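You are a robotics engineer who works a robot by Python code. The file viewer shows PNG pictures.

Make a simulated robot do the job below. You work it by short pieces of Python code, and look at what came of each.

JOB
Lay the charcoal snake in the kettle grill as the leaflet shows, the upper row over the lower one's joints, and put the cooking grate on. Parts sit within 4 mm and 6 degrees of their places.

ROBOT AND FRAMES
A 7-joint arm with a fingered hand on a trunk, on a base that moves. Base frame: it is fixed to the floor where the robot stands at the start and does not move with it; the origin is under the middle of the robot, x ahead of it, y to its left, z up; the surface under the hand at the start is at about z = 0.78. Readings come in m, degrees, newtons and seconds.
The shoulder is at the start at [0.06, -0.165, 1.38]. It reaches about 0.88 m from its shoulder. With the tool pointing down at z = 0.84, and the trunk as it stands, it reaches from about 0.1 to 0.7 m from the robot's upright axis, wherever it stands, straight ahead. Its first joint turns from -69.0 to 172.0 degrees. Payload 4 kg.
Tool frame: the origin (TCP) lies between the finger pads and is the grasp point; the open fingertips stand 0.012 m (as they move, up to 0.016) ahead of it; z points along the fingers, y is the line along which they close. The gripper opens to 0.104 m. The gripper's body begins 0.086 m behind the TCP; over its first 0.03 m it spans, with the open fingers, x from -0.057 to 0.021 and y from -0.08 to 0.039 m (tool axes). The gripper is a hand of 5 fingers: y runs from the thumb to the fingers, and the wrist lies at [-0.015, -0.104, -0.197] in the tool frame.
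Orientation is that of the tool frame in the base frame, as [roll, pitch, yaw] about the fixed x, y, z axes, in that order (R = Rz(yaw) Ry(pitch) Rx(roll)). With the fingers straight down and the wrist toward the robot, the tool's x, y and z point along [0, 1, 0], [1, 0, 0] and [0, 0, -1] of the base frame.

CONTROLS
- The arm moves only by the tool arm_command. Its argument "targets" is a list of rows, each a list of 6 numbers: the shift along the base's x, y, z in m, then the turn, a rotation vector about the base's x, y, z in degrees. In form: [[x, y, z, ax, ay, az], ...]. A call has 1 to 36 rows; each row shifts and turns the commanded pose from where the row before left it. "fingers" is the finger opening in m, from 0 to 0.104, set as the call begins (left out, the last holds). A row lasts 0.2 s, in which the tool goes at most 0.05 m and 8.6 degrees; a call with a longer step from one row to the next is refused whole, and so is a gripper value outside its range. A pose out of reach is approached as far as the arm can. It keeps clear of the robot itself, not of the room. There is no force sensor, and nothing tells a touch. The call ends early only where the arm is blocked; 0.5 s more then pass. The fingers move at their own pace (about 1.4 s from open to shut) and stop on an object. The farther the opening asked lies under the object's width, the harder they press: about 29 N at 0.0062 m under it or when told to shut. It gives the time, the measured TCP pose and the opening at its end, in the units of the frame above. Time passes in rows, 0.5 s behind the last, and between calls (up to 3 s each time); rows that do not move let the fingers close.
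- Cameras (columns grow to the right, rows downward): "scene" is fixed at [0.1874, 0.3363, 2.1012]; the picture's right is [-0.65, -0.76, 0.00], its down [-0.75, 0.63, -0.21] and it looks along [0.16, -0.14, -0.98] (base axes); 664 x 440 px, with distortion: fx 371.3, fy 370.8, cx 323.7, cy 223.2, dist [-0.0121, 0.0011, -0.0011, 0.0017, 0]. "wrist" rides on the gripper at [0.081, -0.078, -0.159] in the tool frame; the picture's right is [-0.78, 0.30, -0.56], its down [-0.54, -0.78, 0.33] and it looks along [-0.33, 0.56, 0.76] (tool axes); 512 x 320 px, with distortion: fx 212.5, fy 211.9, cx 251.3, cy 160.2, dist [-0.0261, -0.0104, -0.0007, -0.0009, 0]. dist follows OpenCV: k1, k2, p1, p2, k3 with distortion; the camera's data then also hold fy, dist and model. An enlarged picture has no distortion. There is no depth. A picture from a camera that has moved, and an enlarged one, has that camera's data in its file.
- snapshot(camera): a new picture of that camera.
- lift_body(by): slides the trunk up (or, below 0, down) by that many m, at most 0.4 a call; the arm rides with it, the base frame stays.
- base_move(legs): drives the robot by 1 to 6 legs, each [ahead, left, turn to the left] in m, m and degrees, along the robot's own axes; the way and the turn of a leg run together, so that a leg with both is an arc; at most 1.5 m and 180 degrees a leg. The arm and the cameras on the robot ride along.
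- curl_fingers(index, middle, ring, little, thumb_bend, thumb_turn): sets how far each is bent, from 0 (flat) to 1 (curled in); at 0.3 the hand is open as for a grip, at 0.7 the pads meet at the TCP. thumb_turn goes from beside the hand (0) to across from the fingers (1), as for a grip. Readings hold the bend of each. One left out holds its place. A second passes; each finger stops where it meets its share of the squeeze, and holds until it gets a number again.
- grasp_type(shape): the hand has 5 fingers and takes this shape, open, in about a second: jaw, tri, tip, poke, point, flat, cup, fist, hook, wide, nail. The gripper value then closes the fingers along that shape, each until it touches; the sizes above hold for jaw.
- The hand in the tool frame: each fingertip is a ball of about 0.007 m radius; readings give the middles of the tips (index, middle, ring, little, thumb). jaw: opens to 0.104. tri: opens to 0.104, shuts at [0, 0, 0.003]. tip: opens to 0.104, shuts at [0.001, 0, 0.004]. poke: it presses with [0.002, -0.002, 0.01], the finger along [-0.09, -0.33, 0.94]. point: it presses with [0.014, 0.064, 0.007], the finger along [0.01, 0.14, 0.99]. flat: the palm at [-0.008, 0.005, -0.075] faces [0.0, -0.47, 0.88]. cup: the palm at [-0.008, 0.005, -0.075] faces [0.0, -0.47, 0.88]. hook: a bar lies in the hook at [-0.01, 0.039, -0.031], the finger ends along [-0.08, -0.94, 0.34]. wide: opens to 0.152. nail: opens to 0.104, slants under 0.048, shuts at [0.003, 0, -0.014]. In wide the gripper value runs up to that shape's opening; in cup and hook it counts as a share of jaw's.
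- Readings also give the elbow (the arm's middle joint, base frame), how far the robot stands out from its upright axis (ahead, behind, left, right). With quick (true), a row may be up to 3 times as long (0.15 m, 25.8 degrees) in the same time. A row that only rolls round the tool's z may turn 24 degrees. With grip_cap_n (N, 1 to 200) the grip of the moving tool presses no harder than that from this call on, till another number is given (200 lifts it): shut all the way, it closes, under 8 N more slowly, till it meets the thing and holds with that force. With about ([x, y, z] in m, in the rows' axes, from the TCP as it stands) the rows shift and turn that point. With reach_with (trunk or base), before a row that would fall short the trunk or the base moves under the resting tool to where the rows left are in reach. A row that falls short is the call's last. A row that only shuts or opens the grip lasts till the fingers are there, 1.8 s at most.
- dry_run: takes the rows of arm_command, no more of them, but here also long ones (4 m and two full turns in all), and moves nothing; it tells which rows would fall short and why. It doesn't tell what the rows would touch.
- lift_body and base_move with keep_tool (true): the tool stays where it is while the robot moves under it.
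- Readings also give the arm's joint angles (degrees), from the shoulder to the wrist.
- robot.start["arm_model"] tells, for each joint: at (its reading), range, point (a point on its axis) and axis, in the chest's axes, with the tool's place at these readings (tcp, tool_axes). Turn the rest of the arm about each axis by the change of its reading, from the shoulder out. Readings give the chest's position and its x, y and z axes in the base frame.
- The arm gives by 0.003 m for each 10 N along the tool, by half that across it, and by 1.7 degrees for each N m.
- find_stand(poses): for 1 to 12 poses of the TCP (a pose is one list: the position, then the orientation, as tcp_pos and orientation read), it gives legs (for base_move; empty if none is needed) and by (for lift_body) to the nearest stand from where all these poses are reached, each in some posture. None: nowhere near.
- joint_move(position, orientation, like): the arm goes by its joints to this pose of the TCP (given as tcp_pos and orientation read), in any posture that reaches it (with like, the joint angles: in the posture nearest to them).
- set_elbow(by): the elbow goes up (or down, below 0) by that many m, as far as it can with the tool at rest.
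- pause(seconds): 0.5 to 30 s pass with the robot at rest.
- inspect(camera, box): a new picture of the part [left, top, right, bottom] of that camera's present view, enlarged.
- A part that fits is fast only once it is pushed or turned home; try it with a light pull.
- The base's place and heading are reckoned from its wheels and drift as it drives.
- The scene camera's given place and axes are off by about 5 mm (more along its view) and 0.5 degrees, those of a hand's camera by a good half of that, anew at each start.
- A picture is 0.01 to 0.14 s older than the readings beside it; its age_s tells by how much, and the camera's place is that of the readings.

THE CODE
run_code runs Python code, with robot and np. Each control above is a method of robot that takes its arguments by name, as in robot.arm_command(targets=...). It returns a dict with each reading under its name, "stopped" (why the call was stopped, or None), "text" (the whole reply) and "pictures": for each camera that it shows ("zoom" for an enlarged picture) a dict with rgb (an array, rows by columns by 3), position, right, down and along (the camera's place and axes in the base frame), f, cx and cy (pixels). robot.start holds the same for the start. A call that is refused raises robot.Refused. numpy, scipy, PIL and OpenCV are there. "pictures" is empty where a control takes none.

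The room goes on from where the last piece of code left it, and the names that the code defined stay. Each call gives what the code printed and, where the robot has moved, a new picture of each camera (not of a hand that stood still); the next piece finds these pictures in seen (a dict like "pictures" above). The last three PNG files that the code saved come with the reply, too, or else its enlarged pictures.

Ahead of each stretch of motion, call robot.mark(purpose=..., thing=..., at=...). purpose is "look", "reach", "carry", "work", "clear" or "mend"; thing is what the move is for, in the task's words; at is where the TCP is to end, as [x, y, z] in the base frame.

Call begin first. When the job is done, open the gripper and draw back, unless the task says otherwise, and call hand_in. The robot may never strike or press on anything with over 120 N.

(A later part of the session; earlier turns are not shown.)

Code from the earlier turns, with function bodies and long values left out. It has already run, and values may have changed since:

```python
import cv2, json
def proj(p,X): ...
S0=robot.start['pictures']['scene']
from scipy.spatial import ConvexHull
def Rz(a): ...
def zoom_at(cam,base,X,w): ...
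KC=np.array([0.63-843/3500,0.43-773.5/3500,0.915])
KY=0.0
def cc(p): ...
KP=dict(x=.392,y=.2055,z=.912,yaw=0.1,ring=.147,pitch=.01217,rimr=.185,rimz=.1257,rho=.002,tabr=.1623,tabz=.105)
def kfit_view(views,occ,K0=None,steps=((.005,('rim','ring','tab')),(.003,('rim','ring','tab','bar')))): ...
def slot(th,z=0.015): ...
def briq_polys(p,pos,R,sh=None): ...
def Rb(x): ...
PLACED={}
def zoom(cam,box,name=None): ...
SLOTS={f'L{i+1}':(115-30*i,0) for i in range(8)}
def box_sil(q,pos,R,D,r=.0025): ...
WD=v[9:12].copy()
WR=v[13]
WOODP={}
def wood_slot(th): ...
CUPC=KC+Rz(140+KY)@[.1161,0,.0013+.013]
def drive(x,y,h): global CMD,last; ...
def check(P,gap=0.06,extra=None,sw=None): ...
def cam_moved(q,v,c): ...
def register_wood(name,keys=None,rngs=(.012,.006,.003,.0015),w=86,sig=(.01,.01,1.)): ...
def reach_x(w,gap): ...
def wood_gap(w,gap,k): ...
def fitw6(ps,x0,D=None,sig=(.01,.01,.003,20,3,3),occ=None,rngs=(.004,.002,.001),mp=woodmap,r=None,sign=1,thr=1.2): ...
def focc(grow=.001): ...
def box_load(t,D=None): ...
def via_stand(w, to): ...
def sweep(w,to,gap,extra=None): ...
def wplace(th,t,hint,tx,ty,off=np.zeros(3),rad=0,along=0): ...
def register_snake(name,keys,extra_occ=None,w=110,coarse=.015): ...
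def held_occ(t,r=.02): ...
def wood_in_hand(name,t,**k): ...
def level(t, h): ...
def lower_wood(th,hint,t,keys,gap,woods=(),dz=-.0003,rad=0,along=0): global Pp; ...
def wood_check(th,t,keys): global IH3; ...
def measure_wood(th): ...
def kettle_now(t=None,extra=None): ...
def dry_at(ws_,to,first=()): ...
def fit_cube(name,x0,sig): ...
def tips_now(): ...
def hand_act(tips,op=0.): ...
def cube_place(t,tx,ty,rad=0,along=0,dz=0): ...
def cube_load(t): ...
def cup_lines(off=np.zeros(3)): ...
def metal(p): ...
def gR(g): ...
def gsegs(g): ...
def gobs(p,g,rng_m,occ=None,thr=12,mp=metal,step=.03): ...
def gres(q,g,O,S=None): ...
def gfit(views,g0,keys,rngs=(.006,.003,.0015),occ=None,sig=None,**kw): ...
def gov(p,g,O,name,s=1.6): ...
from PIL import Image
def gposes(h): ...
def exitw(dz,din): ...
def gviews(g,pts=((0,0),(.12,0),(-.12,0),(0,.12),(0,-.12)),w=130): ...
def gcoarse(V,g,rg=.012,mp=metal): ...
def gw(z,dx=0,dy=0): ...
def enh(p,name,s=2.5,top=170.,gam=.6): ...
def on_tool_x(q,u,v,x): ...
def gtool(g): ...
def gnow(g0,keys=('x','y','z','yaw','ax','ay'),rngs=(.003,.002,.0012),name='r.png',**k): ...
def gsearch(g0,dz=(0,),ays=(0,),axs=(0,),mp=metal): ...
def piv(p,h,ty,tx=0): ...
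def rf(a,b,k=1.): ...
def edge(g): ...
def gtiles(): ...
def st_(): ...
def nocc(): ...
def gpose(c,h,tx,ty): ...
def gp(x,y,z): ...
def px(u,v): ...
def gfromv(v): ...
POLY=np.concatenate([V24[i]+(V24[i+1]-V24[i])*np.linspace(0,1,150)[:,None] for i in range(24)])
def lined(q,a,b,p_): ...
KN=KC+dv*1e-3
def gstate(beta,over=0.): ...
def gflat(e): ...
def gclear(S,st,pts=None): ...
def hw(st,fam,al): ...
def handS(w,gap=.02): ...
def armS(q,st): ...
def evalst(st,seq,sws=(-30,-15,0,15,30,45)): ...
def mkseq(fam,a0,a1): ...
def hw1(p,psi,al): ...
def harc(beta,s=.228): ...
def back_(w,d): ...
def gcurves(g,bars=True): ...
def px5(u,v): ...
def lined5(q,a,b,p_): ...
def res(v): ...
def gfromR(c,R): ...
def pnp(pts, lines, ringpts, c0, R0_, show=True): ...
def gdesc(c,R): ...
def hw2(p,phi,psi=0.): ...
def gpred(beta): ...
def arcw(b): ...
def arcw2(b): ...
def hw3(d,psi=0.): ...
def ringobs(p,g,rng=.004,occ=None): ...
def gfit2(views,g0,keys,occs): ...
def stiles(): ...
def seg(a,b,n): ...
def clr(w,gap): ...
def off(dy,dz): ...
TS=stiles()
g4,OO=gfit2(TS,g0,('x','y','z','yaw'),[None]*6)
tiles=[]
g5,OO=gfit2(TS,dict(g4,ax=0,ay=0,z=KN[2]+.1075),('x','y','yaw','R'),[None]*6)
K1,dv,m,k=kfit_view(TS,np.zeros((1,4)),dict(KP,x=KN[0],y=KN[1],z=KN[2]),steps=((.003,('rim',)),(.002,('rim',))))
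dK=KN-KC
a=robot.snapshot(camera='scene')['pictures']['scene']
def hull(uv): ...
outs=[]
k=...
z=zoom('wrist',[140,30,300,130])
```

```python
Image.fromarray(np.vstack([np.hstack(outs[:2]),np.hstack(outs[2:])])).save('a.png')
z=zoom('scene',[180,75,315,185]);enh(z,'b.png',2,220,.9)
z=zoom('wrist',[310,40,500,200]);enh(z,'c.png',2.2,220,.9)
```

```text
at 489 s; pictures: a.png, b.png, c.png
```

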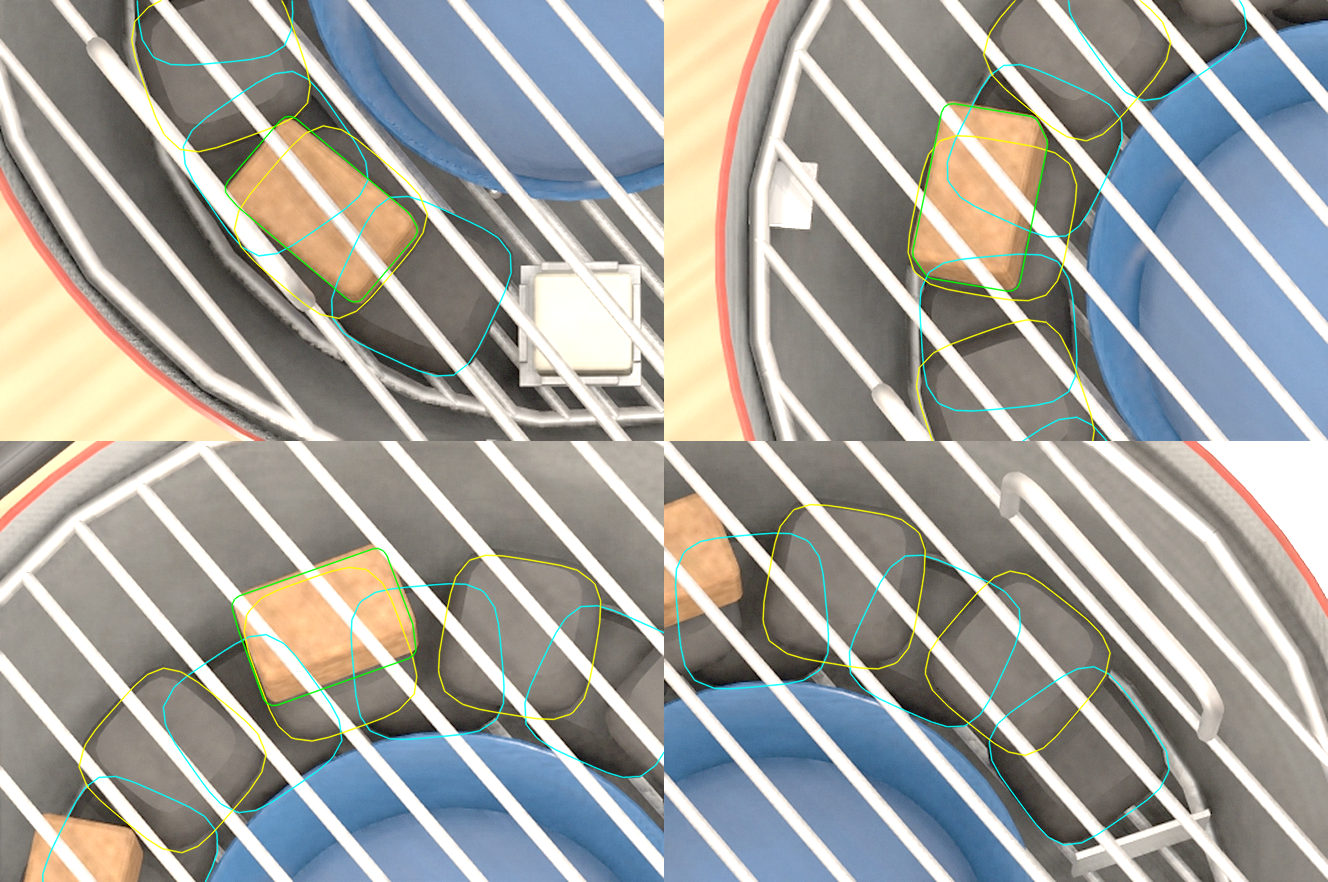

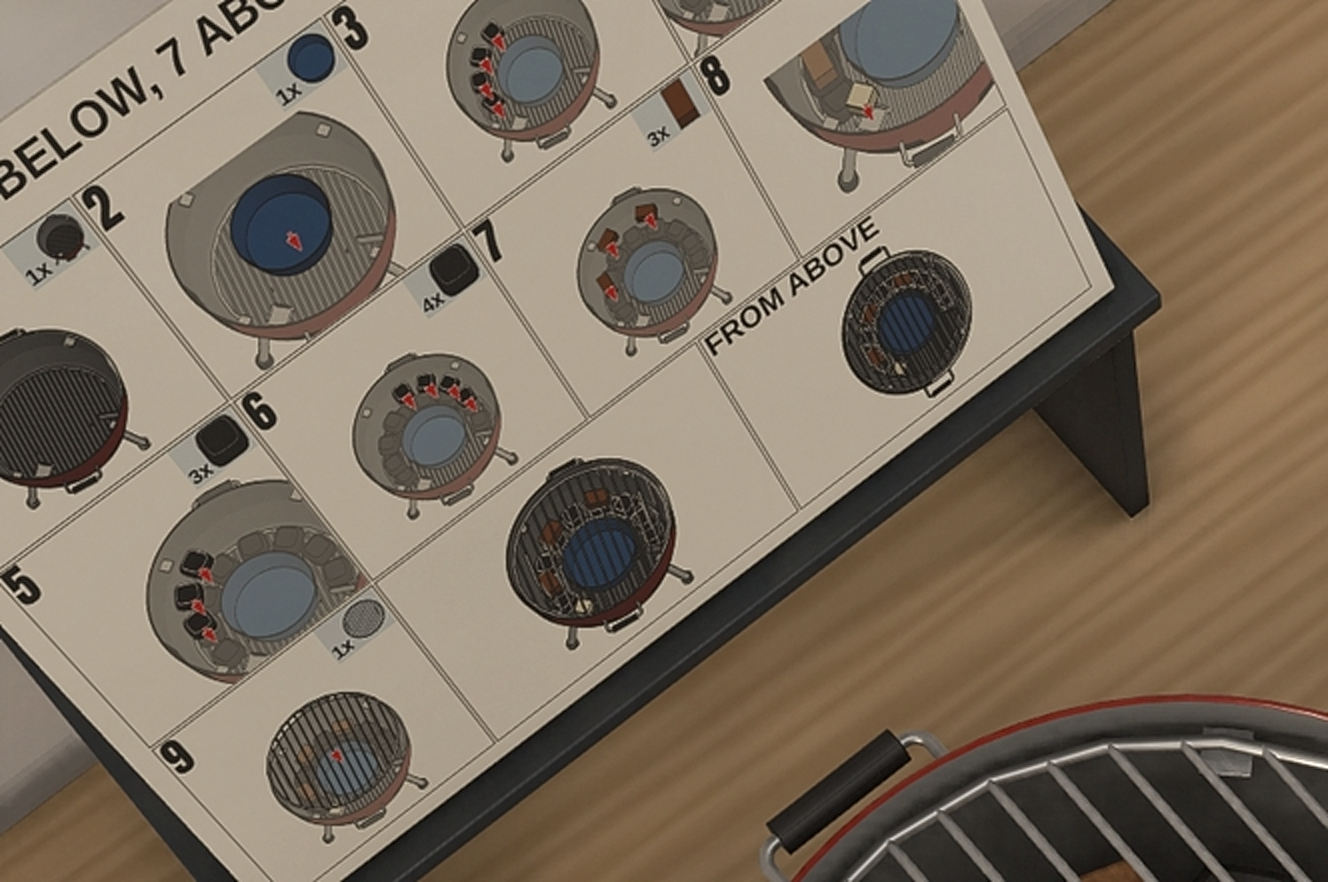

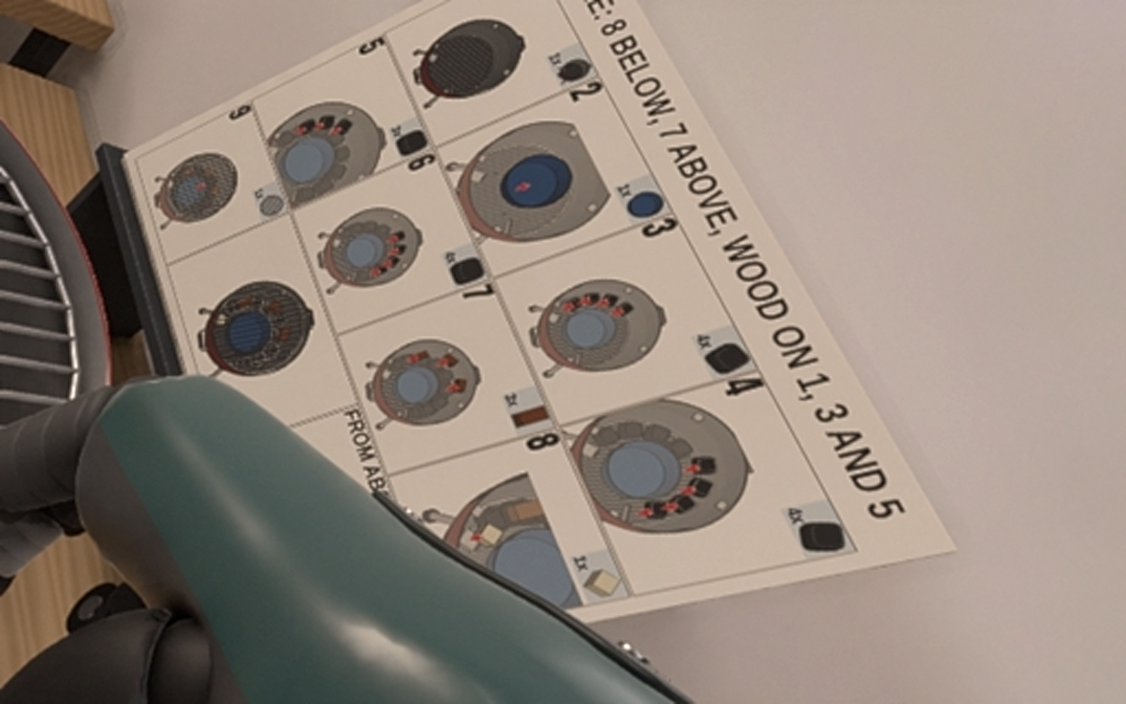

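Request:
hand_in()

```text
Handed in.
```

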